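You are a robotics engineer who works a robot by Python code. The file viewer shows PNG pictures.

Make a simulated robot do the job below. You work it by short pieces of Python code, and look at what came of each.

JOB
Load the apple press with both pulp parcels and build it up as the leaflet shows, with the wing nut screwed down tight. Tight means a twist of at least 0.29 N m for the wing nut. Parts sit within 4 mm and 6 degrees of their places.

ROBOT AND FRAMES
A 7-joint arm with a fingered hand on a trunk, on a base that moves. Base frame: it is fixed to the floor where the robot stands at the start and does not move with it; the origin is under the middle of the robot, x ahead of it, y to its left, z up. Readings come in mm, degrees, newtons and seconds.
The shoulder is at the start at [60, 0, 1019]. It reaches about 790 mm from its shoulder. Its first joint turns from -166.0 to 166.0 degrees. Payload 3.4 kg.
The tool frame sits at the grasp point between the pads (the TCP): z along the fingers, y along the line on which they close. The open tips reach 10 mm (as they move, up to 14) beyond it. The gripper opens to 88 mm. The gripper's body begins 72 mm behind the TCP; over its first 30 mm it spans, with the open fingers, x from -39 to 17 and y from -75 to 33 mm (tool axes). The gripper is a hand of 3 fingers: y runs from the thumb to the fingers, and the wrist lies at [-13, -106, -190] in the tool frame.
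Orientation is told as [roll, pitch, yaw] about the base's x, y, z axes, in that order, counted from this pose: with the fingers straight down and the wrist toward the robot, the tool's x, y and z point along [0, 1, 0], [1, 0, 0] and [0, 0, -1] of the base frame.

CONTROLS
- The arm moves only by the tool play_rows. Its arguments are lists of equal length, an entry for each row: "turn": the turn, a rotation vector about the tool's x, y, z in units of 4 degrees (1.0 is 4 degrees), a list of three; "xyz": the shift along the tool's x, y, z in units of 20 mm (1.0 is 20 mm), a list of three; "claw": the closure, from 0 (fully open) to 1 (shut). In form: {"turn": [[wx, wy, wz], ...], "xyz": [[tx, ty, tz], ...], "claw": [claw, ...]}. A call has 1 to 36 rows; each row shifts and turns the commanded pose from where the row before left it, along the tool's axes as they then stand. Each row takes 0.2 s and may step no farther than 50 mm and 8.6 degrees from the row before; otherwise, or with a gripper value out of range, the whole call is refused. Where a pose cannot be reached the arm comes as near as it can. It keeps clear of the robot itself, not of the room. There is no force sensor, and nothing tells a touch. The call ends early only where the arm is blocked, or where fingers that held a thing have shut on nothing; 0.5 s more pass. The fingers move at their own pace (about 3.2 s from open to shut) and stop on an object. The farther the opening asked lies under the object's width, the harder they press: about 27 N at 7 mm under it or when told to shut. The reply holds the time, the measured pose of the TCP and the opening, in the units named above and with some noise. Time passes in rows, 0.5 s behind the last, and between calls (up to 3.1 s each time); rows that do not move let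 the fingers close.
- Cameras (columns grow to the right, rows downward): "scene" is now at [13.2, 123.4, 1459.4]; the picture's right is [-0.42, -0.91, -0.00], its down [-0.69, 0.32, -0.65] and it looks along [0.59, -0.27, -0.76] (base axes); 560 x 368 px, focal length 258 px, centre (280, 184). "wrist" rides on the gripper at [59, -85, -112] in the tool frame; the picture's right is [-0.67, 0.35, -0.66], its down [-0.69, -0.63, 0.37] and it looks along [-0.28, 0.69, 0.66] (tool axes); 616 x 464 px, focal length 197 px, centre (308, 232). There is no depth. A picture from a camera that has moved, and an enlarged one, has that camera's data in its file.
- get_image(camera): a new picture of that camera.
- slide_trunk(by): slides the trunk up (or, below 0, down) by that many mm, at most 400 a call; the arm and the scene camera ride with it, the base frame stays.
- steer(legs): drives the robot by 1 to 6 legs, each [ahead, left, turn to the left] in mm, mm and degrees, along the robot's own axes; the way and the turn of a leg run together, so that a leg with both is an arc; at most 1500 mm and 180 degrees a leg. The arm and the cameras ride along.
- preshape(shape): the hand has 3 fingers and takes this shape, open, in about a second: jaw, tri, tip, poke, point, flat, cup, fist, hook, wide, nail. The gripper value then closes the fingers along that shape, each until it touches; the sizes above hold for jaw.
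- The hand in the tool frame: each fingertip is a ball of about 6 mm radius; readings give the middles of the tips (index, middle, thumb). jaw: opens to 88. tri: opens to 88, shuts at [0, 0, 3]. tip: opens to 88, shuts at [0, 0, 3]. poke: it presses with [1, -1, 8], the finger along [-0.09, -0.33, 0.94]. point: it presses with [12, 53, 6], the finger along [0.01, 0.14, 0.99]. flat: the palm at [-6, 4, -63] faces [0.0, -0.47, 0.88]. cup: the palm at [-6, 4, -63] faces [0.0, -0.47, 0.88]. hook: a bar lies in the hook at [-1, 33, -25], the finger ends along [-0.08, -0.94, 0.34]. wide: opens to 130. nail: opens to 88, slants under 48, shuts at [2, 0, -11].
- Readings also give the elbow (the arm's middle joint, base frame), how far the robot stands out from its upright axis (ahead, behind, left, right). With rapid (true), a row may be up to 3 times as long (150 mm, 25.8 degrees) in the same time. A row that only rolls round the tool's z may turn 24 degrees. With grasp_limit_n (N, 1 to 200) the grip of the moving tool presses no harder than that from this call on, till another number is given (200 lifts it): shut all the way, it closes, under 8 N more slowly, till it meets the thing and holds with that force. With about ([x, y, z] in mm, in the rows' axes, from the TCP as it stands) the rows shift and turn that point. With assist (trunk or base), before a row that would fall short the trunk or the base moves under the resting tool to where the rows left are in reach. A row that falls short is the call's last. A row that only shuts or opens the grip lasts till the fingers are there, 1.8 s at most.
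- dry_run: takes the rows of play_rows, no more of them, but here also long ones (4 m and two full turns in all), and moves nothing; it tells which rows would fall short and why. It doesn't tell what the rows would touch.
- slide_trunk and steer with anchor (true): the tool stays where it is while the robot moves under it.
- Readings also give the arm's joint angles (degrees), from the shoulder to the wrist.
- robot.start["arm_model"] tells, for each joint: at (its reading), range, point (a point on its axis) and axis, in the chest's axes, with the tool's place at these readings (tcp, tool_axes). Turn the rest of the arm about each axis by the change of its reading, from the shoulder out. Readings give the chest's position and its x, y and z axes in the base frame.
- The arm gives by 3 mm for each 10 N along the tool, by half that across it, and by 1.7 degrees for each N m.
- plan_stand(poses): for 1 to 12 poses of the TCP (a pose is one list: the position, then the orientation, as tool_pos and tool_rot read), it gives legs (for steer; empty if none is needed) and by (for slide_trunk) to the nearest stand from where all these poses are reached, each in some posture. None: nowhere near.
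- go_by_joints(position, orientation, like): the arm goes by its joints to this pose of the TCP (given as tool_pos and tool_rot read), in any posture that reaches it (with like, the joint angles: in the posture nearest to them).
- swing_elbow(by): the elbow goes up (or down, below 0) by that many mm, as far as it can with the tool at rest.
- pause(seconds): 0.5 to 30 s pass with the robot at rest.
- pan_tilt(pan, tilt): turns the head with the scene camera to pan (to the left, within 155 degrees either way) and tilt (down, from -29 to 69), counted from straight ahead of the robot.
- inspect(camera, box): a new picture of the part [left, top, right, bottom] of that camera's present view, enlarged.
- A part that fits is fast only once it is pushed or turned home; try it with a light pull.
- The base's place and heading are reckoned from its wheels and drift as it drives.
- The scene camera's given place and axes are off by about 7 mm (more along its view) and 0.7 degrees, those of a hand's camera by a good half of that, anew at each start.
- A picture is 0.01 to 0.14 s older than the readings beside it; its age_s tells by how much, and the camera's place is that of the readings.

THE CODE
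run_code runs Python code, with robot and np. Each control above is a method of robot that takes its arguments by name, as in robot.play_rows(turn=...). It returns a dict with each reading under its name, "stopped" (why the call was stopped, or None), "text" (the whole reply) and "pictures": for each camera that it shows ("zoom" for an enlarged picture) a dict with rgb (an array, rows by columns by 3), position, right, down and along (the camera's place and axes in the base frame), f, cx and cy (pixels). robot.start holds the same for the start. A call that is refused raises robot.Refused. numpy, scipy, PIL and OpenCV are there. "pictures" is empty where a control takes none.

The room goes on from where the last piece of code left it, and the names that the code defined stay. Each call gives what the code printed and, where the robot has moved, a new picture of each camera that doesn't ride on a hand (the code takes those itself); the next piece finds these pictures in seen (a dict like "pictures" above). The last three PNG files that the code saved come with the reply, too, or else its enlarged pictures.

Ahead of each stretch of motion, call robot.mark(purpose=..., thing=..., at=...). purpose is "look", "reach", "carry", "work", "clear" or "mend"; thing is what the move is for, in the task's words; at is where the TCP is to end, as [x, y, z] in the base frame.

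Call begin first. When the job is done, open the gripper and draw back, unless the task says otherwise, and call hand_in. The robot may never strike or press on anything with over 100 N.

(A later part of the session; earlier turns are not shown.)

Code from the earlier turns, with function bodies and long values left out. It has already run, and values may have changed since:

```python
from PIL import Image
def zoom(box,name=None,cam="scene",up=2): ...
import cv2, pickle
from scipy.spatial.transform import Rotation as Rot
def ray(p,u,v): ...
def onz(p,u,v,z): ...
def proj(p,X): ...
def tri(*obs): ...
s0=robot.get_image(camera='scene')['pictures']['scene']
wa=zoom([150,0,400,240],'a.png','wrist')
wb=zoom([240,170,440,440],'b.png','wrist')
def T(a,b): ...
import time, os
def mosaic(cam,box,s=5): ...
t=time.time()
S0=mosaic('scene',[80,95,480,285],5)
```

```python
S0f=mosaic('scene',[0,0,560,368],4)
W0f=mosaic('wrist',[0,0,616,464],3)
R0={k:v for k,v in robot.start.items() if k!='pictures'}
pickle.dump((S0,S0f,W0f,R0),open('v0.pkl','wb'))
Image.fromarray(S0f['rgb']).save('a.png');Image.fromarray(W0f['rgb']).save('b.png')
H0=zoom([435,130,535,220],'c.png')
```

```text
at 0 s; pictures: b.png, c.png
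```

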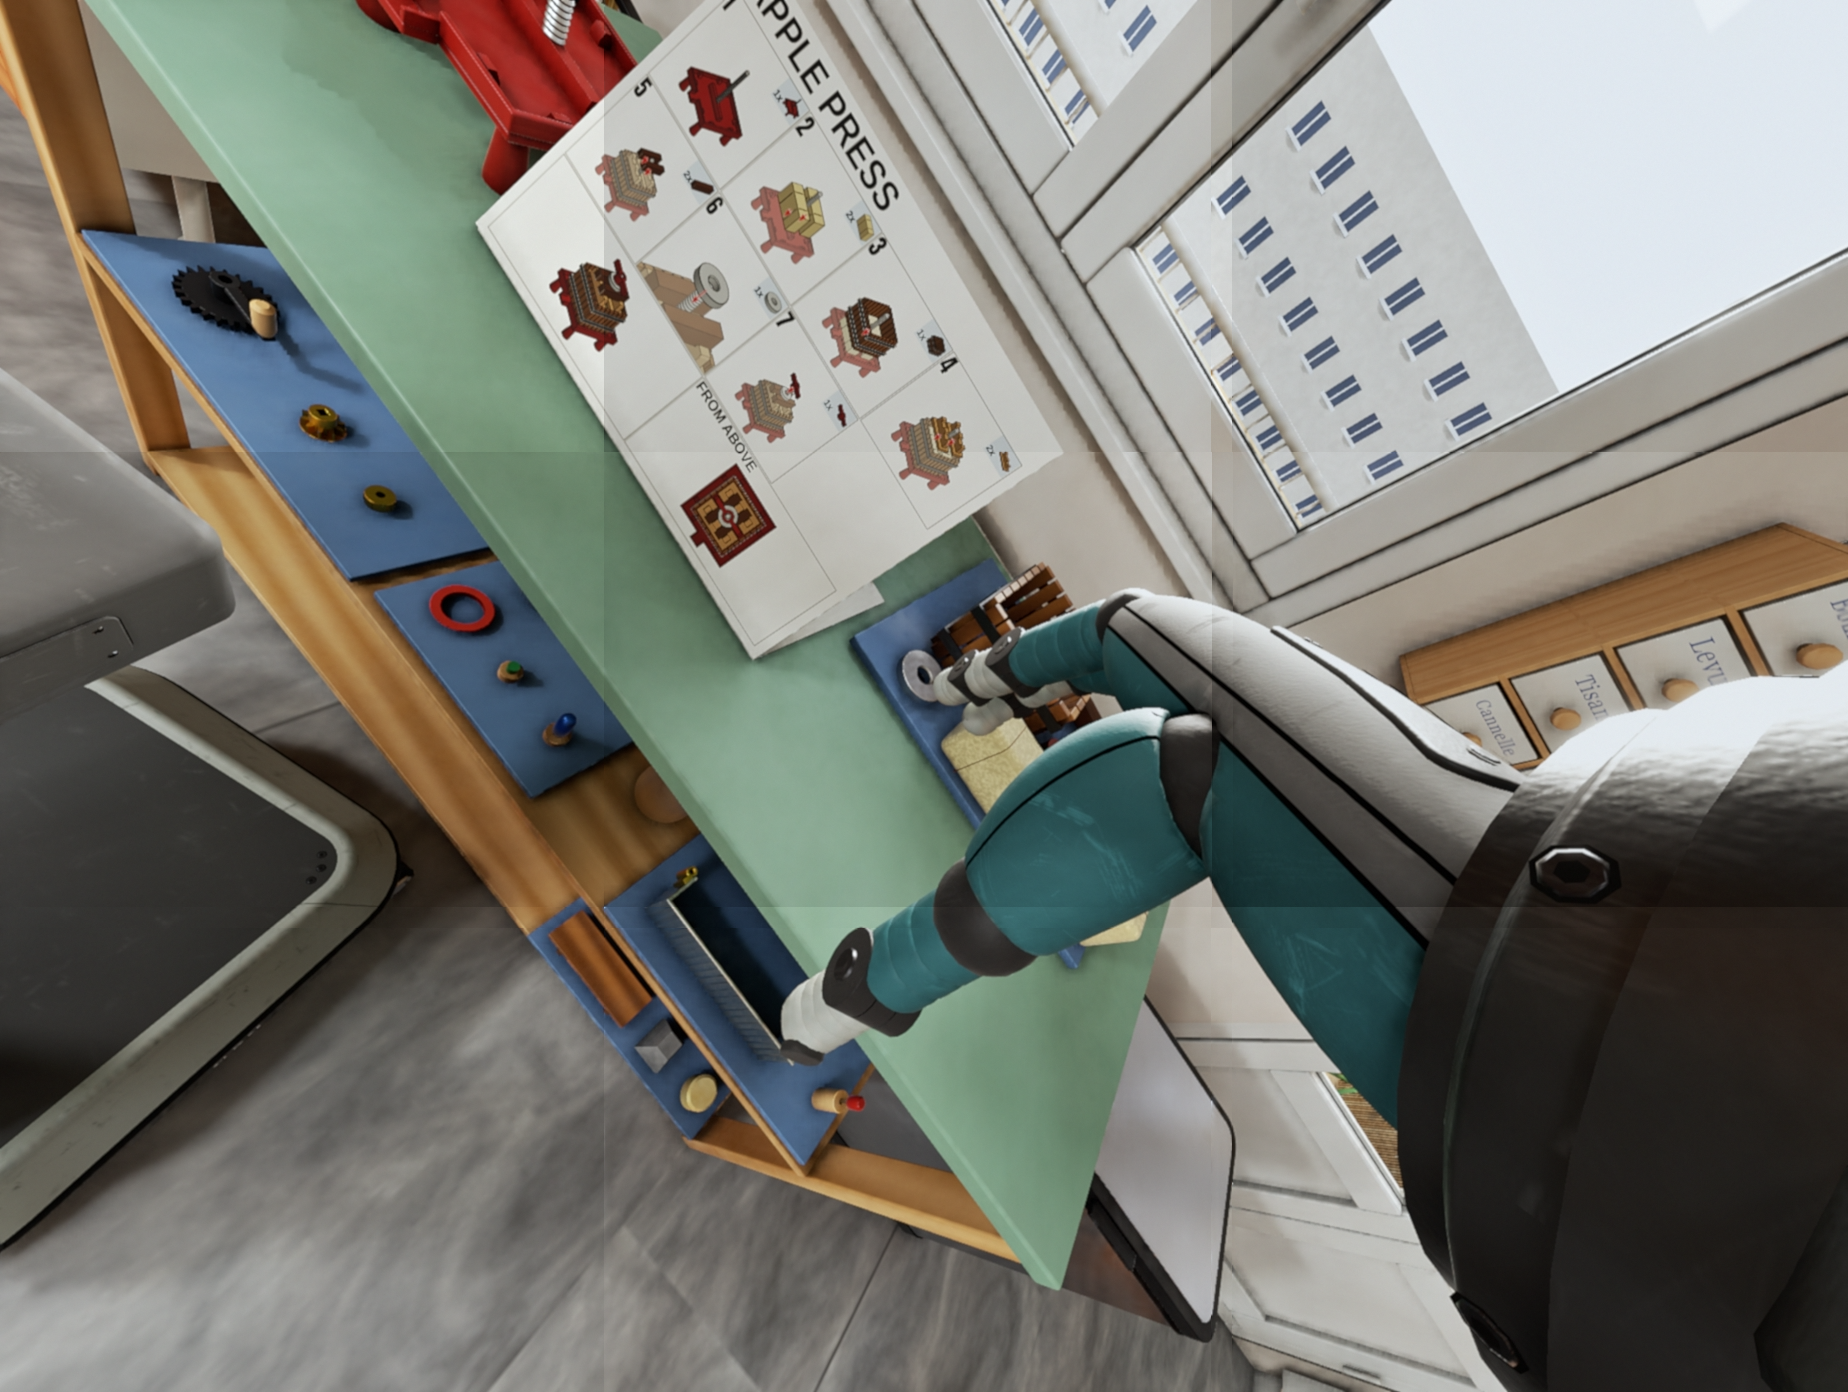

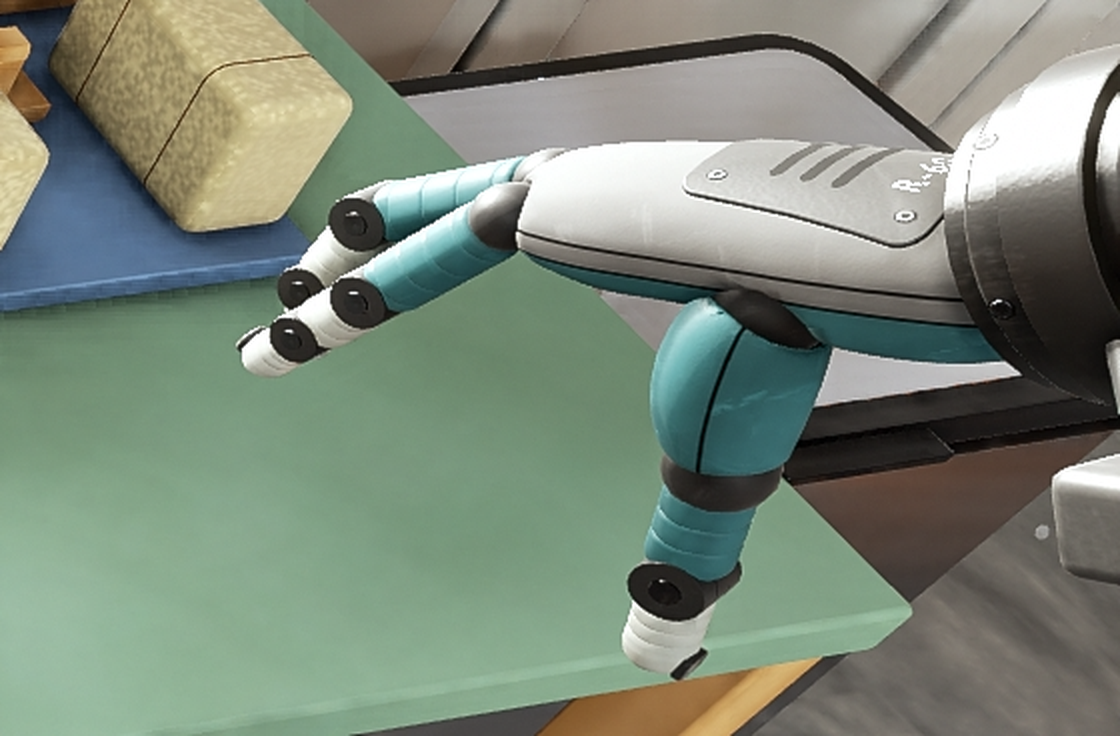

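```python
AM=robot.start['arm_model']
Q0=np.array(AM['at']);PT=np.array(AM['point']);AX=np.array(AM['axis']);AX/=np.linalg.norm(AX,axis=1)[:,None];RNG=np.array(AM['range'])
T0=np.eye(4);T0[:3,:3]=np.array(AM['tool_axes']).T;T0[:3,3]=AM['tcp']
def fk(q,full=False):
    T=np.eye(4);pts=[];axs=[];Ts=[]
    for i in range(7):
        pts.append(T[:3,:3]@PT[i]+T[:3,3]);axs.append(T[:3,:3]@AX[i])
        R=cv2.Rodrigues(AX[i]*np.radians(q[i]-Q0[i]))[0];E=np.eye(4);E[:3,:3]=R;E[:3,3]=PT[i]-R@PT[i];T=T@E;Ts.append(T)
    T=T@T0
    return (T,np.array(pts),np.array(axs)) if full else T
for q4 in (2,5,10,20,30,40,50,60):
    q=Q0.copy();q[3]=q4;T_,p,a=fk(q,True);print(q4,np.linalg.norm(p[5]-p[1]))
RB=np.array([[0,1,0],[1,0,0],[0,0,-1.]])
def rpy2R(r): return Rot.from_euler('xyz',r,degrees=True).as_matrix()@RB
def R2rpy(R): return Rot.from_matrix(R@RB.T).as_euler('xyz',degrees=True)
ang=np.radians(-14.6)
def uv(p): return np.array([np.cos(ang)*p[0]+np.sin(ang)*p[1],-np.sin(ang)*p[0]+np.cos(ang)*p[1],p[2]])
for px in [(0,1391),(0,1250),(300,1391),(600,1391),(900,1391),(1200,1391),(690,1148),(900,1225)]:
    print(px,uv(onz(W0f,*px,0)))
for z in (500,600,700): print('bin',uv(onz(W0f,1210,1338,z)))
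def camT(p):
    T=np.eye(4);R=np.array([p['right'],p['down'],p['along']]).T;U,_,V=np.linalg.svd(R);T[:3,:3]=U@V;T[:3,3]=p['position'];return T
Tt=np.eye(4);Tt[:3,:3]=rpy2R(R0['tool_rot']);Tt[:3,3]=R0['tool_pos']
np.set_printoptions(precision=4)
print(np.linalg.inv(Tt)@camT(W0f))
np.set_printoptions(precision=2)
ft=np.array(R0['fingertips'])@Tt[:3,:3].T+Tt[:3,3]
print(proj(W0f,ft),proj(H0,ft)*2)
# rough dims
def P0(x,y,z): return uv(onz(S0,x,y,z))
for z in (835,845):
    print(z,[P0(*a,z) for a in [(297,548),(643,494),(633,282),(340,321)]])
```

```text
2 572.0962943593083
5 573.4366545443302
10 574.803576491243
20 574.2792087524705
30 569.4174848165476
40 560.2562688801138
50 546.8669936781451
60 529.3542715402638
(0, 1391) [-193.77 -369.06    0.  ]
(0, 1250) [-145.62 -257.59    0.  ]
(300, 1391) [ -80.59 -581.54    0.  ]
(600, 1391) [  84.83 -892.1     0.  ]
(900, 1391) [  349.53 -1389.05     0.  ]
(1200, 1391) [  841.18 -2312.07     0.  ]
(690, 1148) [ 334.26 -770.86    0.  ]
(900, 1225) [  518.44 -1229.22     0.  ]
bin [  612.63 -1468.16   500.  ]
bin [  542.75 -1295.86   600.  ]
bin [  472.87 -1123.57   700.  ]
[[  -0.6691   -0.686    -0.2857   60.258 ]
 [   0.3483   -0.6291    0.6949  -83.61  ]
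 [  -0.6565    0.3655    0.6599 -112.2514]
 [   0.        0.        0.        1.    ]]
[[ 948.76  684.26]
 [ 976.63  714.05]
 [ 814.96 1007.7 ]] [[317.53 331.51]
 [354.18 313.83]
 [712.92 621.56]]
835 [array([497.01, 454.13, 835.  ]), array([501.91, 252.02, 835.  ]), array([696.97, 258.75, 835.  ]), array([692.73, 457.41, 835.  ])]
845 [array([488.76, 448.82, 845.  ]), array([493.58, 249.95, 845.  ]), array([685.51, 256.57, 845.  ]), array([681.34, 452.05, 845.  ])]
at 0 s; pictures: none, as the robot has not moved
```

```python
from scipy.optimize import least_squares
def T6(v):
    T=np.eye(4);T[:3,:3]=cv2.Rodrigues(np.radians(np.array(v[3:6],float)))[0];T[:3,3]=v[:3];return T
def Kof(p): return np.array([[p['f'],0,p['cx']-0.5],[0,p['f'],p['cy']-0.5],[0,0,1]])
def gray(p): return cv2.cvtColor(p['rgb'],cv2.COLOR_RGB2GRAY)
def withT(p,T):
    q=dict(p);q['right'],q['down'],q['along'],q['position']=T[:3,0],T[:3,1],T[:3,2],T[:3,3];return q
# leaflet reference texture, unit square -> 1260x891
LW,LH=1260,891
lc=np.float32([[638.5,114],[1368.5,61],[1355.5,536],[712,599]])-0.5
Href=cv2.getPerspectiveTransform(np.float32([[0,0],[LW,0],[LW,LH],[0,LH]]),lc)
LREF=cv2.warpPerspective(gray(S0),Href,(LW,LH),flags=cv2.INTER_CUBIC|cv2.WARP_INVERSE_MAP)
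mk=np.zeros_like(LREF);mk[30:-30,30:-30]=255
LF=cv2.goodFeaturesToTrack(cv2.GaussianBlur(LREF,(0,0),2),160,0.01,35,mask=mk,blockSize=9).reshape(-1,2).astype(int)
def leafmatch(p,H,search=(60,8,4)):
    g=gray(p);ref=cv2.GaussianBlur(LREF,(0,0),1.2)
    for sr in search:
        pad=sr+30
        S=np.array([[1,0,-pad],[0,1,-pad],[0,0,1.]])
        wv=cv2.warpPerspective(g,H@S,(LW+2*pad,LH+2*pad),flags=cv2.INTER_CUBIC|cv2.WARP_INVERSE_MAP);wv=cv2.GaussianBlur(wv,(0,0),1.0)
        A=[];B=[];h=28
        for x,y in LF:
            t=ref[y-h:y+h+1,x-h:x+h+1];im=wv[y+pad-h-sr:y+pad+h+sr+1,x+pad-h-sr:x+pad+h+sr+1]
            m=cv2.matchTemplate(im,t,cv2.TM_CCOEFF_NORMED);_,mx,_,(i,j)=cv2.minMaxLoc(m)
            if mx<(0.75 if sr>10 else 0.88) or min(i,j)==0 or max(i,j)==2*sr: continue
            dx=0.5*(m[j,i-1]-m[j,i+1])/(m[j,i-1]-2*mx+m[j,i+1]);dy=0.5*(m[j-1,i]-m[j+1,i])/(m[j-1,i]-2*mx+m[j+1,i])
            A.append([x,y]);B.append([x+i+dx-sr,y+j+dy-sr])
        if len(A)<8: return None
        A=np.float64(A);B=np.float64(B)
        Hd,inl=cv2.findHomography(A,B,cv2.RANSAC,3 if sr>10 else 1.2);inl=inl.ravel()>0
        B=cv2.perspectiveTransform(B[None],H)[0];H=H@Hd;A=A[inl];B=B[inl]
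    e=np.linalg.norm(cv2.perspectiveTransform(A[None],H)[0]-B,axis=1)
    return A,B,e.mean()
# leaflet pose: origin TL, x right, y down
def leafT(TL,TR,BL):
    x=(TR-TL)/np.linalg.norm(TR-TL);y=BL-TL;y=y-x*(x@y);y/=np.linalg.norm(y);T=np.eye(4);T[:3,:3]=np.c_[x,y,np.cross(x,y)];T[:3,3]=TL;return T
BL=np.array([506.75,97.09,775.65]);BR=np.array([380.24,-305.93,766.95]);TR=np.array([519.32,-348.83,1037.62])
LT0=leafT(TR+BL-BR,TR,BL);print(np.linalg.norm(BL-BR),np.linalg.norm(TR-BR))
def leafH(p,Tc,LT,w,h):
    M=np.linalg.inv(Tc)@LT
    return Kof(p)@np.c_[M[:3,0]*w/LW,M[:3,1]*h/LH,M[:3,3]]
for p in (S0,S0f,W0f):
    m=leafmatch(p,leafH(p,camT(p),LT0,422,305));p['leaf']=m;print(len(m[0]),m[2])
lsd=cv2.createLineSegmentDetector()
def getlines(p,Tc,yaw,minlen=110,tol=1.6):
    L=lsd.detect(gray(p))[0].reshape(-1,4);ln=np.hypot(L[:,2]-L[:,0],L[:,3]-L[:,1]);L=L[ln>minlen]
    L=L[(abs(L[:,0]-L[:,2])>1.0)&(abs(L[:,1]-L[:,3])>1.0)]
    c,s=np.cos(np.radians(yaw)),np.sin(np.radians(yaw));D=np.array([[c,s,0],[-s,c,0],[0,0,1]])
    E=np.array([lineres(p,Tc,L,np.tile(d,(len(L),1))) for d in D]).T/np.hypot(L[:,2]-L[:,0],L[:,3]-L[:,1])[:,None]*2*57.3
    k=abs(E).argmin(1);srt=np.sort(abs(E),1);ok=(srt[:,0]<tol)&(srt[:,1]>5)
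    return L[ok],k[ok]
def lineres(p,Tc,L,D):
    vp=(Kof(p)@Tc[:3,:3].T@D.T).T;mid=np.c_[(L[:,:2]+L[:,2:])/2,np.ones(len(L))]
    l=np.cross(vp,mid);l/=np.linalg.norm(l[:,:2],axis=1)[:,None]
    return (l*np.c_[L[:,:2],np.ones(len(L))]).sum(1)
for p,n in((S0f,'a.png'),(W0f,'b.png')):
    L,k=getlines(p,camT(p),-14.6);p['lines']=(L,k);im=p['rgb'].copy()
    for l,kk in zip(L,k): cv2.line(im,tuple(map(int,l[:2])),tuple(map(int,l[2:])),[(255,0,0),(0,200,0),(0,0,255)][kk],3)
    Image.fromarray(im).resize((im.shape[1]//2,im.shape[0]//2),Image.LANCZOS).save(n)
    c,s=np.cos(ang),np.sin(ang);D=np.array([[c,s,0],[-s,c,0],[0,0,1]])
    r=least_squares(lambda v:lineres(p,camT(p)@T6(np.r_[0,0,0,v]),L,D[k]),np.zeros(3),loss='cauchy',f_scale=0.2)
    print(r.x,np.median(abs(r.fun)),len(L))
```

```text
422.4992195259063 307.32052534772214
160 0.005125247172869406
158 0.05270543320189057
150 0.1597020102826912
[ 0.74 -0.48  0.15] 0.07352309192788198 163
[ 0.32 -0.32 -0.14] 0.11308600893899978 100
at 0 s; pictures: a.png, b.png
```

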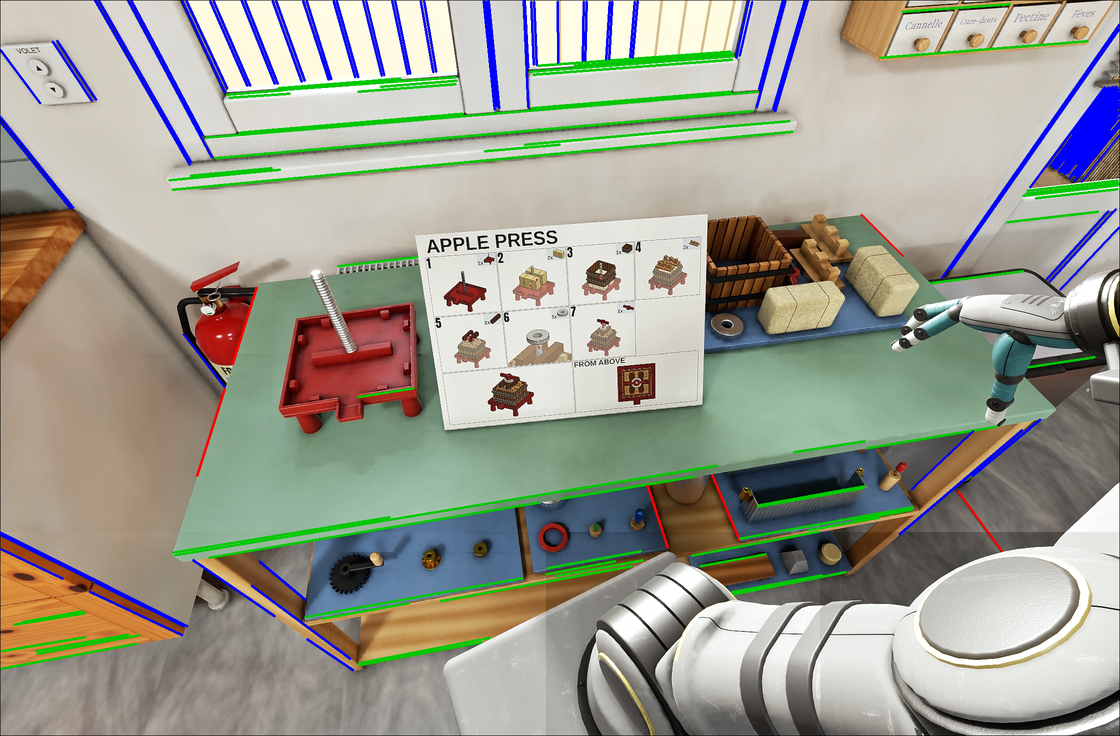

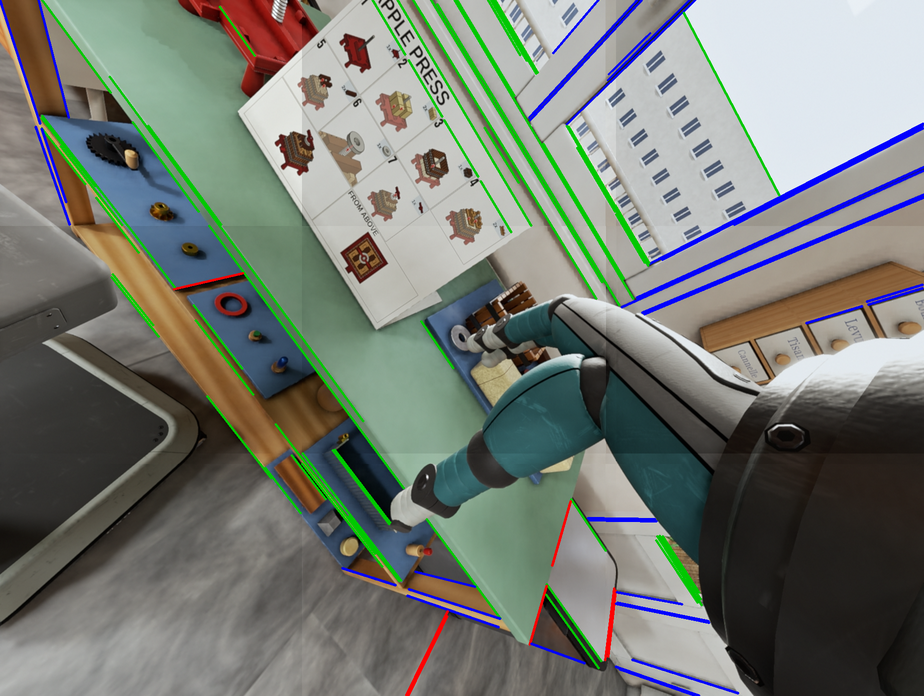

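```python
VIEWS=[]
S0f['stand']=0;W0f['stand']=0;S0['stand']=0
VIEWS+= [S0f,W0f]
CAL=dict(scene=np.zeros(6),wrist=np.zeros(6),yaw=-14.6,leaf=np.zeros(6),wh=np.array([422.,305]),stands={0:np.zeros(3)})
STC={0:np.zeros(2)}
def standT(k,v=None):
    v=CAL['stands'][k] if v is None else v
    T=T6([0,0,0,0,0,v[2]]);c=np.r_[STC[k],0];T[:3,3]=c-T[:3,:3]@c+np.r_[v[:2],0];return T
def pr(p,Tc,X):
    c=(np.atleast_2d(X)-Tc[:3,3])@Tc[:3,:3];return np.c_[p['cx']+p['f']*c[:,0]/c[:,2],p['cy']+p['f']*c[:,1]/c[:,2]]
PTS={} # name -> list of (view index, pic, u, v, sigma)
FIX=[] # (view index, pic, u, v, X in odometry frame, sigma mm)
NOISE={'scene':(0.3,0.03),'wrist':(0.5,0.1)}
def BA(verbose=True):
    ks=[k for k in CAL['stands'] if k!=0];names=list(PTS)
    x0=np.r_[CAL['scene'],CAL['wrist'],CAL['yaw'],CAL['leaf'],CAL['wh']]
    for k in ks:x0=np.r_[x0,CAL['stands'][k]]
    n1=len(x0)
    for p in VIEWS:x0=np.r_[x0,p.get('dn',np.zeros(6))]
    def un(x):
        st={0:np.zeros(3)}
        for i,k in enumerate(ks): st[k]=x[21+3*i:24+3*i]
        off={'scene':x[:6],'wrist':x[6:12]}
        Ts=[standT(p['stand'],st[p['stand']])@camT(p)@T6(off[p['cam']])@T6(x[n1+6*i:n1+6*i+6]) for i,p in enumerate(VIEWS)]
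        return st,Ts
    rob=lambda e:np.sign(e)*np.sqrt(np.log1p(e*e))
    def f(x,rep=False):
        st,Ts=un(x);R=[x[:6]/[5,5,8,.6,.6,.6],x[6:12]/[3,3,4.5,.35,.35,.35]]
        for k in ks:R.append(st[k]/[60,60,5])
        c,s=np.cos(np.radians(x[12])),np.sin(np.radians(x[12]));D=np.array([[c,s,0],[-s,c,0],[0,0,1]]);LT=LT0@T6(x[13:19])
        for i,(p,Tc) in enumerate(zip(VIEWS,Ts)):
            a,b=NOISE[p['cam']];R.append(x[n1+6*i:n1+6*i+6]/[a,a,a,b,b,b]);e=e2=np.zeros(1)
            if p.get('leaf') is not None:
                A,B,m=p['leaf'];X=np.c_[A[:,0]*x[19]/LW,A[:,1]*x[20]/LH,0*A[:,0]]@LT[:3,:3].T+LT[:3,3]
                e=(pr(p,Tc,X)-0.5-B).ravel();R.append(e/0.6)
            if p.get('lines') is not None:
                L,k=p['lines'];e2=lineres(p,Tc,L,D[k]);R.append(rob(e2/0.2))
            if rep:print(i,p['cam'],p['stand'],'leaf %.2f lines %.2f'%(e.std(),np.median(abs(e2))),x[n1+6*i:n1+6*i+6])
        for n in names:
            ob=PTS[n];X,res=tri(*[(withT(p,Ts[i]),u,v) for i,p,u,v,s_ in ob])
            for i,p,u,v,s_ in ob:R.append((pr(p,Ts[i],X)[0]-[u,v])/s_)
            if rep:print(n,X,res)
        for i,p,u,v,X,s_ in FIX:
            Xw=(standT(VIEWS[i]['stand'],st[VIEWS[i]['stand']])@np.r_[X,1])[:3];d=(Xw-Ts[i][:3,3])@Ts[i][:3,2]
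            e=(pr(p,Ts[i],Xw)[0]-[u,v])*d/p['f'];R.append(e/s_)
            if rep:print('fix',e)
        return np.concatenate(R)
    r=least_squares(f,x0,x_scale='jac',max_nfev=40);x=r.x;st,Ts=un(x)
    CAL.update(scene=x[:6],wrist=x[6:12],yaw=x[12],leaf=x[13:19],wh=x[19:21],stands=st)
    for i,p in enumerate(VIEWS):p['dn']=x[n1+6*i:n1+6*i+6]
    sd=np.sqrt(np.diag(np.linalg.inv(r.jac.T@r.jac)))
    if verbose:f(x,True)
    print(CAL);print('sd',sd[:21])
def cal(p,stand=None,cam=None,world=True):
    cam=cam or p['cam'];T=camT(p)@T6(CAL[cam])@T6(p.get('dn',np.zeros(6)))
    if world:T=standT(p['stand'] if stand is None else stand)@T
    return withT(p,T)
FIX=[(0,H0,262/2,352/2,ft[0],2.5),(0,H0,662/2,640/2,ft[2],2.5),(1,W0f,810,1025,ft[2],2.),(1,W0f,955,688,ft[0],2.)]
BA()
ang=np.radians(CAL['yaw']);LT=LT0@T6(CAL['leaf'])
for a in [(0,0),(1,0),(1,1),(0,1)]:print(uv((LT@np.r_[a*CAL['wh'],0,1])[:3]))
```

```text
0 scene 0 leaf 0.07 lines 0.08 [ 0.03 -0.01 -0.01  0.   -0.    0.  ]
1 wrist 0 leaf 0.14 lines 0.11 [-0.01 -0.03  0.01 -0.   -0.01  0.01]
fix [2.78 0.94]
fix [ 0.27 -0.06]
fix [ 1.46 -1.51]
fix [-1.19 -0.03]
{'scene': array([ 7.42, -1.97, -7.4 ,  0.74, -0.16,  0.52]), 'wrist': array([-0.19, -1.19,  1.2 , -0.02, -0.14,  0.17]), 'yaw': np.float64(-15.09297295365788), 'leaf': array([ 8.45, -1.59,  5.66, -1.69,  1.57, -0.47]), 'wh': array([418.47, 299.54]), 'stands': {0: array([0., 0., 0.])}}
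sd [3.77 1.66 4.76 0.03 0.18 0.21 1.14 1.5  2.23 0.19 0.14 0.19 0.28 5.78 1.89 6.11 0.05 0.25 0.14 4.81 3.44]
[ 614.83  211.84 1044.87]
[ 589.42 -205.86 1044.82]
[ 440.02 -196.74  785.35]
[465.43 220.96 785.41]
at 0 s; pictures: none, as the robot has not moved
```

```python
c0=cal(S0);cw=cal(W0f);cf=cal(S0f)
def P0(x,y,z): return uv(onz(c0,x,y,z))
zb=781
print('FL',P0(32,910,zb),'BL',P0(247,234,zb),'BR',P0(1755,63,zb),'FR',uv(onz(cf,1583*4/3,612*4/3,zb)),'legs',uv(onz(cf,540*4/3,1005*4/3,0)),uv(onz(cw,690,1148,0)))
for z in (845,850,855):print(z,[P0(*a,z) for a in [(297,548),(643,494),(633,282),(340,321)]])
X,e=tri((c0,643,494),(cw,511,109));print(uv(X),e)
X,e=tri((c0,478,398),(cw,556,36));print(uv(X),e)
for z in (990,1000,1010,1020,1030):print(P0(392,205,z))
print('washer',P0(1418,337,795),'parcel1',P0(1605,255,858),'parcel2',P0(1815,190,858),'beam',P0(1580,105,815),'boards',P0(1675,100,830),P0(1652,163,830))
Image.fromarray(S0['rgb'][170:630,270:680]).resize((1230,1380),Image.LANCZOS).save('a.png')
```

```text
FL [330.97 588.77 781.  ] BL [902.96 589.35 781.  ] BR [ 902.65 -760.07  781.  ] FR [ 332.56 -760.74  781.  ] legs [338.31 572.41   0.  ] [ 338.57 -762.02    0.  ]
845 [array([504.29, 455.86, 845.  ]), array([509.03, 251.52, 845.  ]), array([708.98, 259.64, 845.  ]), array([705.23, 461.42, 845.  ])]
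850 [array([500.04, 453.13, 850.  ]), array([504.74, 250.43, 850.  ]), array([703.08, 258.48, 850.  ]), array([699.37, 458.64, 850.  ])]
855 [array([495.79, 450.39, 855.  ]), array([500.46, 249.34, 855.  ]), array([697.18, 257.32, 855.  ]), array([693.5 , 455.86, 855.  ])]
[495.49 248.05 860.88] [0.1, 0.1]
[597.88 353.97 859.37] [0.7, 0.7]
[632.28 366.13 990.  ]
[ 618.51  360.88 1000.  ]
[ 604.73  355.62 1010.  ]
[ 590.96  350.37 1020.  ]
[ 577.18  345.11 1030.  ]
washer [ 599.8  -302.09  795.  ] parcel1 [ 595.95 -424.81  858.  ] parcel2 [ 635.84 -612.89  858.  ] beam [ 825.68 -534.81  815.  ] boards [ 798.07 -601.36  830.  ] [ 721.39 -539.32  830.  ]
at 0 s; pictures: a.png
```

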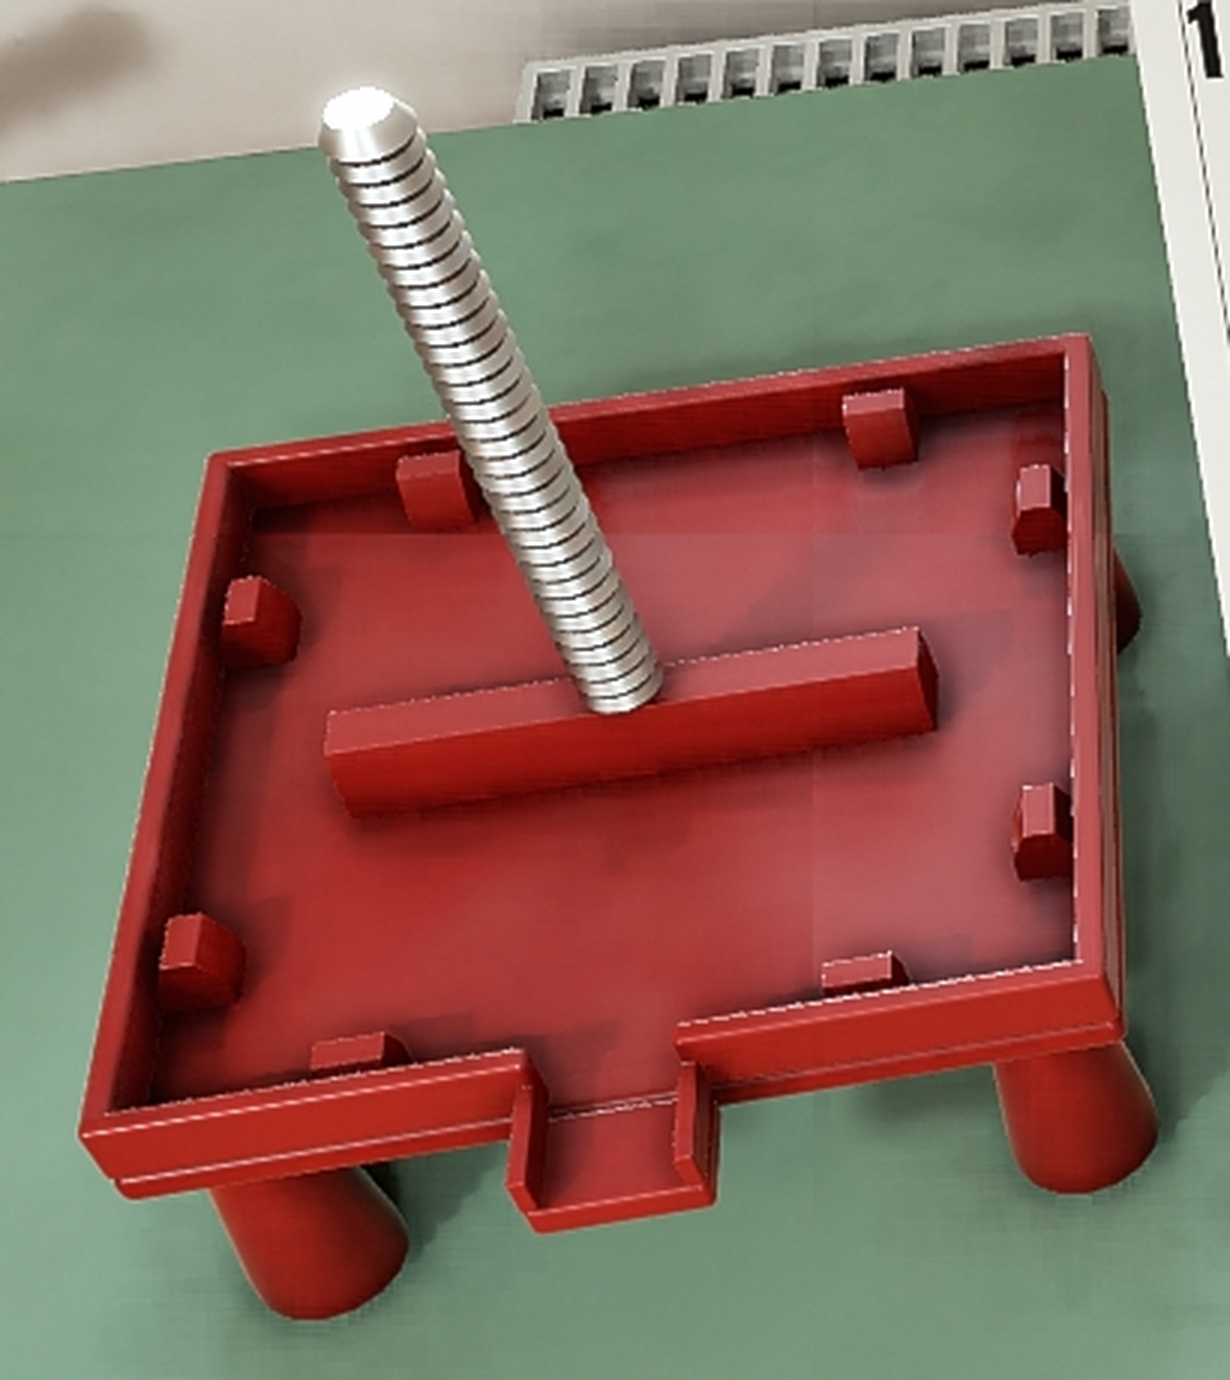

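```python
robot.mark(purpose="look",thing="the floor on the way to the pulp parcels",at=R0['tool_pos'])
r=robot.pan_tilt(pan=-85,tilt=58)
print(r['text']);LAST=r
p=r['pictures']['scene'];print(camT(p));c=cal(p,0,'scene')
def xy(u,v,z=0): return np.array([np.cos(ang)*u-np.sin(ang)*v,np.sin(ang)*u+np.cos(ang)*v,z])
im=cv2.resize(p['rgb'],None,fx=2,fy=2,interpolation=cv2.INTER_CUBIC)
cv2.polylines(im,[np.int32(2*proj(c,[xy(305,-211),xy(305,-689),xy(-185,-689),xy(-185,-211)]))],True,(255,0,0),1)
Image.fromarray(im).save('a.png')
for i in range(3):print(camT(robot.get_image(camera='wrist')['pictures']['wrist'])[:3,3])
```

```text
time_s: 1.7
tool_pos: [136.2, -341.7, 1090.0]
tool_rot: [-0.1, -0.2, -0.1]
gripper_width: 87.8
shape: jaw
fingertips: [[5.3, 48.6, 2.2], [-8.8, 49.6, 3.2], [-0.6, -49.0, 0.8]]
joint angles: [-9.0, -25.5, -83.8, 94.4, 10.7, 79.0, -77.6]
elbow: [-42.5, -53.2, 1256.8]
trunk travel left (down, up): [-492.0, 98.0]
robot x, y, heading: [-0.3, -0.8, 0.0]
stands out: [245.0, 245.0, 237.0, 395.0]
chest position: [-1.4, -0.4, 1019.1]
chest axes: [[1.0, 0.0, 0.0011], [0.0, 1.0, 0.0], [-0.0011, 0.0, 1.0]]
head pan, tilt: [-85.1, 58.0]
Traceback (most recent call last):
  File "code14", line 4, in <module>
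    p=r['pictures']['scene'];print(camT(p));c=cal(p,0,'scene')
      ~~~~~~~~~~~~~^^^^^^^^^
KeyError: 'scene'
at 2 s; pictures: scene
```

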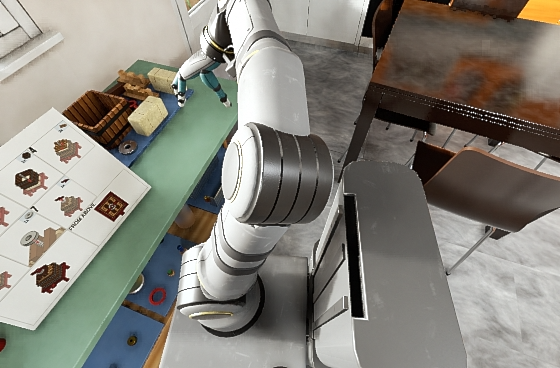

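```python
S1=mosaic('scene',[0,0,560,368],4);S1['stand']=0
print(camT(S1));c=cal(S1)
def xy(u,v,z=0): return np.array([np.cos(ang)*u-np.sin(ang)*v,np.sin(ang)*u+np.cos(ang)*v,z])
im=S1['rgb'].copy()
for z,col in((0,(255,0,0)),(760,(0,0,255))):
    cv2.polylines(im,[np.int32(proj(c,[xy(305,-211,z),xy(305,-689,z),xy(-185,-689,z),xy(-185,-211,z)]))],True,col,2)
Image.fromarray(im).resize((1680,1104),Image.LANCZOS).save('a.png')
for i in range(3):print(camT(robot.get_image(camera='wrist')['pictures']['wrist'])[:3,3])
print(uv(onz(c,370*4,82*4,750)),uv(onz(c,403*4,0*4,750)),uv(onz(c,447*4,273*4,0)),uv(onz(c,415*4,142*4,450)),uv(onz(c,465*4,150*4,800)))
def addview(p,lines=True):
    Tc=camT(cal(p));m=leafmatch(p,leafH(p,Tc,LT0@T6(CAL['leaf']),*CAL['wh']));p['leaf']=m
    if lines:p['lines']=getlines(p,Tc,CAL['yaw'])
    VIEWS.append(p);print('view',len(VIEWS)-1,None if m is None else (len(m[0]),m[2]))
addview(S1);BA()
```

```text
[[  -1.     -0.07    0.05  -55.3 ]
 [  -0.09    0.84   -0.53   85.  ]
 [  -0.     -0.53   -0.85 1448.2 ]
 [   0.      0.      0.      1.  ]]
[  52.5 -281.1 1201.9]
[  52.5 -281.1 1201.9]
[  52.5 -281.1 1201.9]
[-115.64 -982.26  750.  ] [ -176.31 -1824.32   750.  ] [-810.18 -569.18   -0.  ] [ -425.38 -1010.85   450.  ] [-462.27 -653.27  800.  ]
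view 2 (99, np.float64(0.05195731033648885))
0 scene 0 leaf 0.07 lines 0.08 [ 0.01  0.04  0.04  0.01 -0.    0.01]
1 wrist 0 leaf 0.15 lines 0.10 [-0.01 -0.04  0.01 -0.01 -0.01  0.02]
2 scene 0 leaf 0.08 lines 0.08 [ 0.   -0.06 -0.05 -0.01  0.   -0.01]
fix [3.12 1.15]
fix [ 0.35 -0.25]
fix [ 1.58 -1.61]
fix [-1.32 -0.17]
{'scene': array([ 4.66, -2.92, -9.06,  0.73, -0.06,  0.63]), 'wrist': array([-0.25, -1.42,  1.03, -0.12, -0.09,  0.27]), 'yaw': np.float64(-15.254422915502614), 'leaf': array([ 6.73, -2.77,  9.72, -1.71,  1.73, -0.39]), 'wh': array([420.94, 301.32]), 'stands': {0: array([0., 0., 0.])}}
sd [0.51 0.86 1.25 0.02 0.07 0.09 1.13 1.42 2.07 0.12 0.11 0.12 0.11 1.47 1.18 3.49 0.05 0.11 0.05 1.71 1.22]
at 2 s; pictures: a.png
```

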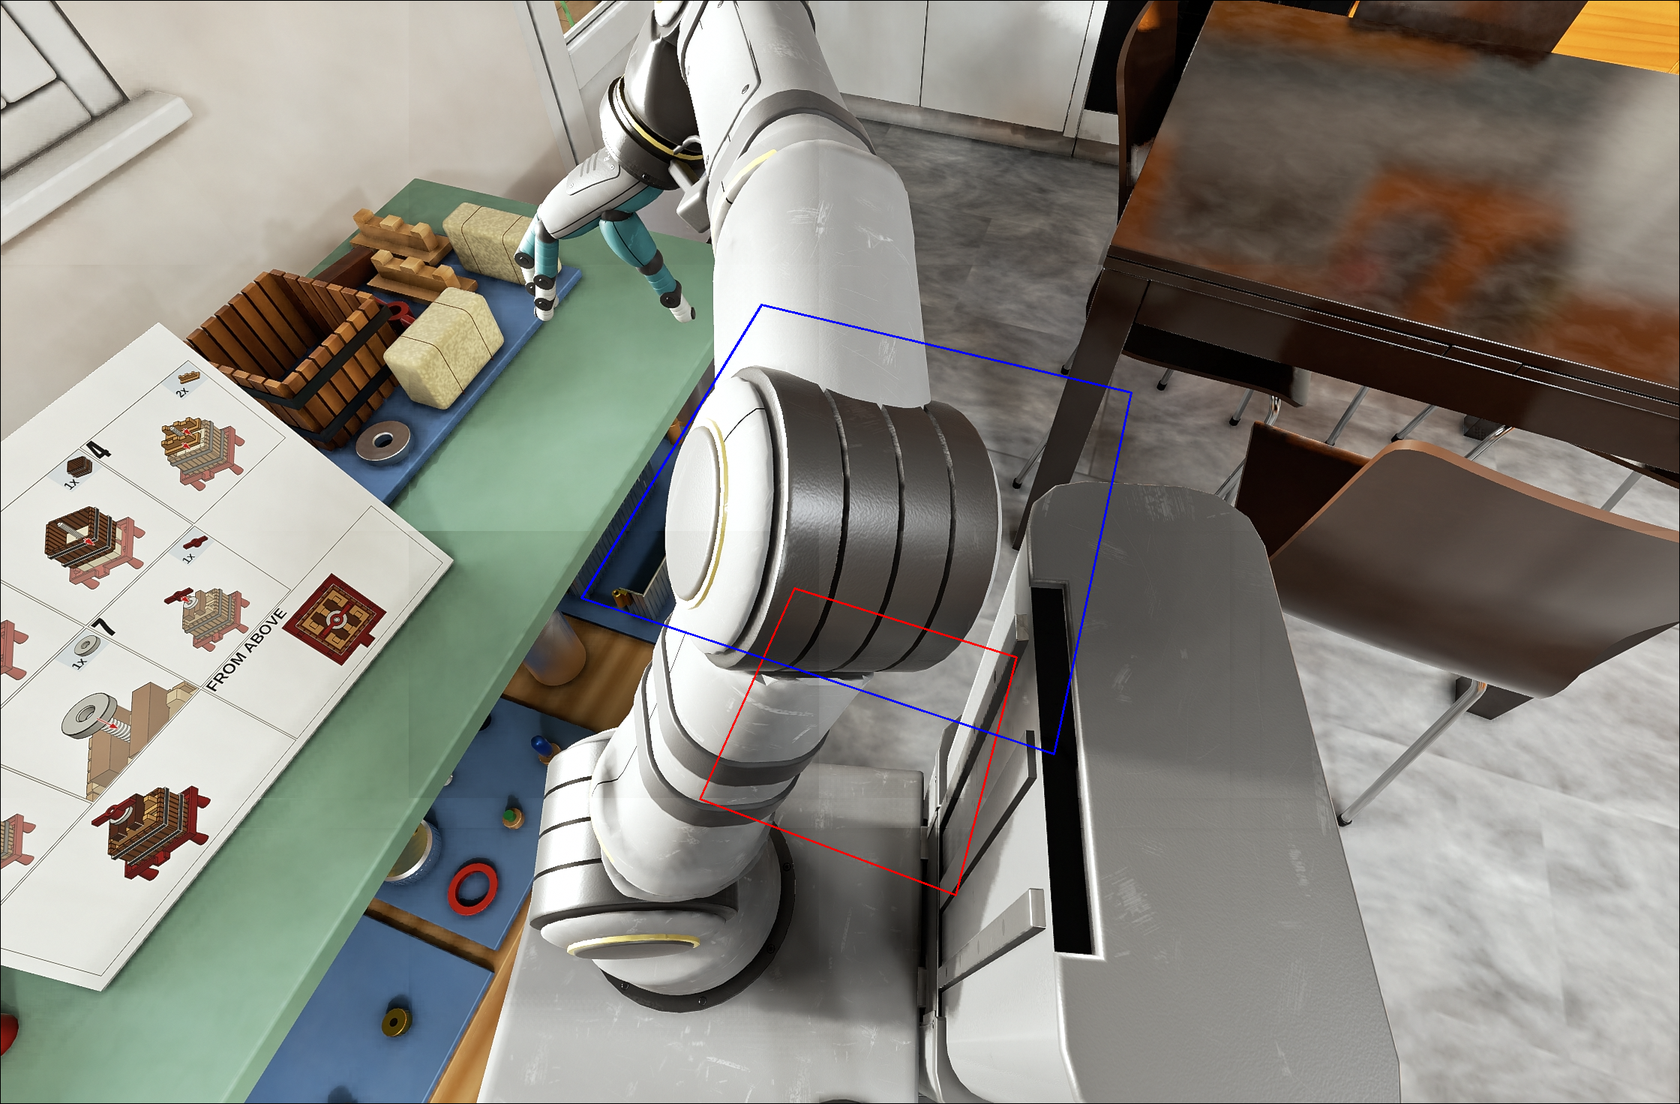

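```python
ang=np.radians(CAL['yaw'])
c0=cal(S0);cf=cal(S0f);LT=LT0@T6(CAL['leaf'])
print(uv((LT@np.r_[CAL['wh'],0,1])[:3]),P0(32,910,778),uv(onz(cf,1583*4/3,612*4/3,778)))
def arc(l):
    th=np.radians(l[2])
    if abs(th)<1e-6:return np.array(l[:2],float)
    return np.array([[np.sin(th),np.cos(th)-1],[1-np.cos(th),np.sin(th)]])@np.array(l[:2])/th
l1=[0,-150,CAL['yaw']];a=uv(np.r_[arc(l1),0]);l2=[60-a[0],-470-a[1],0];print(a,l2)
robot.mark(purpose="reach",thing="first pulp parcel",at=list(map(float,xy(596,-425,840))))
r=robot.steer(legs=[list(map(float,l1)),list(map(float,l2))]);print(r['text'])
r=robot.pan_tilt(pan=-8,tilt=48);print(r['text']);LAST=r
```

```text
[ 442.4  -195.84  783.08] [332.88 594.7  778.  ] [ 334.74 -764.07  778.  ]
[  19.85 -148.23    0.  ] [np.float64(40.14967917153099), np.float64(-321.7658221482766), 0]
time_s: 5.1
tool_pos: [-21.2, -836.2, 1090.3]
tool_rot: [0.0, -0.3, -15.2]
gripper_width: 87.8
shape: jaw
fingertips: [[5.3, 48.6, 2.2], [-8.8, 49.6, 3.2], [-0.6, -49.0, 0.8]]
joint angles: [-8.7, -25.4, -83.6, 94.5, 10.8, 79.0, -77.5]
elbow: [-116.6, -510.8, 1257.4]
trunk travel left (down, up): [-492.0, 98.0]
robot x, y, heading: [-62.1, -472.3, -15.0]
stands out: [273.0, 273.0, 279.0, 395.0]
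chest position: [-64.3, -471.0, 1018.6]
chest axes: [[0.9654, -0.2607, 0.0011], [0.2607, 0.9654, 0.0001], [-0.0011, 0.0002, 1.0]]
head pan, tilt: [-85.1, 58.0]
time_s: 7.0
tool_pos: [-21.1, -835.8, 1090.4]
tool_rot: [0.0, -0.3, -15.2]
gripper_width: 87.8
shape: jaw
fingertips: [[5.3, 48.6, 2.2], [-8.8, 49.6, 3.2], [-0.6, -49.0, 0.8]]
joint angles: [-8.7, -25.4, -83.6, 94.5, 10.8, 79.0, -77.5]
elbow: [-116.6, -510.8, 1257.4]
trunk travel left (down, up): [-492.0, 98.0]
robot x, y, heading: [-62.1, -472.2, -15.0]
stands out: [273.0, 273.0, 279.0, 395.0]
chest position: [-64.2, -470.6, 1018.6]
chest axes: [[0.9654, -0.2608, 0.0011], [0.2608, 0.9654, 0.0], [-0.001, 0.0003, 1.0]]
head pan, tilt: [-8.0, 48.0]
at 7 s; pictures: scene
```

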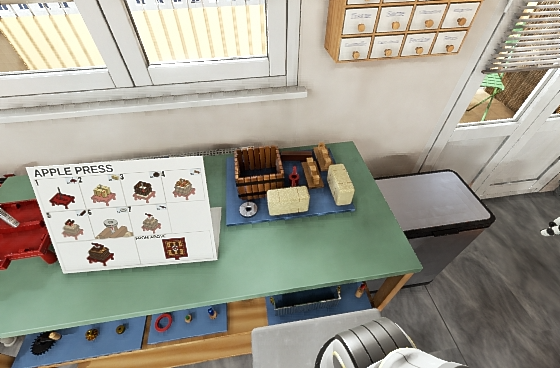

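```python
def newstand(r):
    global ST
    k=max(CAL['stands'])+1;prev=standT(k-1);c=np.array(r['robot x, y, heading'][:2]);STC[k]=c
    CAL['stands'][k]=np.r_[(prev@np.r_[c,0,1])[:2]-c,CAL['stands'][k-1][2]];ST=k
newstand(LAST)
def mos(cam,box,s):
    p=mosaic(cam,box,s);p['stand']=ST;return p
S2f=mos('scene',[0,0,560,368],4);W2f=mos('wrist',[0,0,616,464],3)
S2=mos('scene',[215,130,375,235],6)
addview(S2f);addview(W2f);BA()
def show(p,name,box=None,k=1,im=None):
    im=Image.fromarray(p['rgb'] if im is None else im)
    if box is not None:im=im.crop(box)
    im.resize((int(im.width*k),int(im.height*k)),Image.LANCZOS).save(name)
show(S2,'a.png',k=2);show(W2f,'b.png',k=0.6)
```

```text
view 3 (158, np.float64(0.04564640680445189))
view 4 None
0 scene 0 leaf 0.07 lines 0.08 [ 0.   -0.03 -0.02  0.01 -0.    0.01]
1 wrist 0 leaf 0.14 lines 0.11 [-0.01 -0.04  0.01 -0.03 -0.03  0.05]
2 scene 0 leaf 0.08 lines 0.08 [ 0.02 -0.1  -0.12 -0.01  0.   -0.01]
3 scene 1 leaf 0.05 lines 0.06 [ 0.    0.12  0.13  0.01 -0.    0.  ]
4 wrist 1 leaf 0.00 lines 0.09 [ 0.   -0.   -0.    0.02  0.03 -0.03]
fix [3.07 1.13]
fix [ 0.3  -0.29]
fix [ 1.6  -1.68]
fix [-1.33 -0.18]
{'scene': array([ 4.66, -2.79, -9.05,  0.73, -0.06,  0.64]), 'wrist': array([-0.26, -1.4 ,  0.94, -0.1 , -0.06,  0.24]), 'yaw': np.float64(-15.259759323554878), 'leaf': array([ 6.74, -2.83,  9.64, -1.7 ,  1.73, -0.39]), 'wh': array([420.96, 301.32]), 'stands': {0: array([0., 0., 0.]), 1: array([-2.91,  2.24, -0.37])}}
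sd [0.51 0.85 1.25 0.02 0.07 0.08 1.13 1.42 2.06 0.1  0.08 0.1  0.11 1.42 1.18 3.48 0.03 0.1  0.05 1.7  1.22]
at 7 s; pictures: a.png, b.png
```

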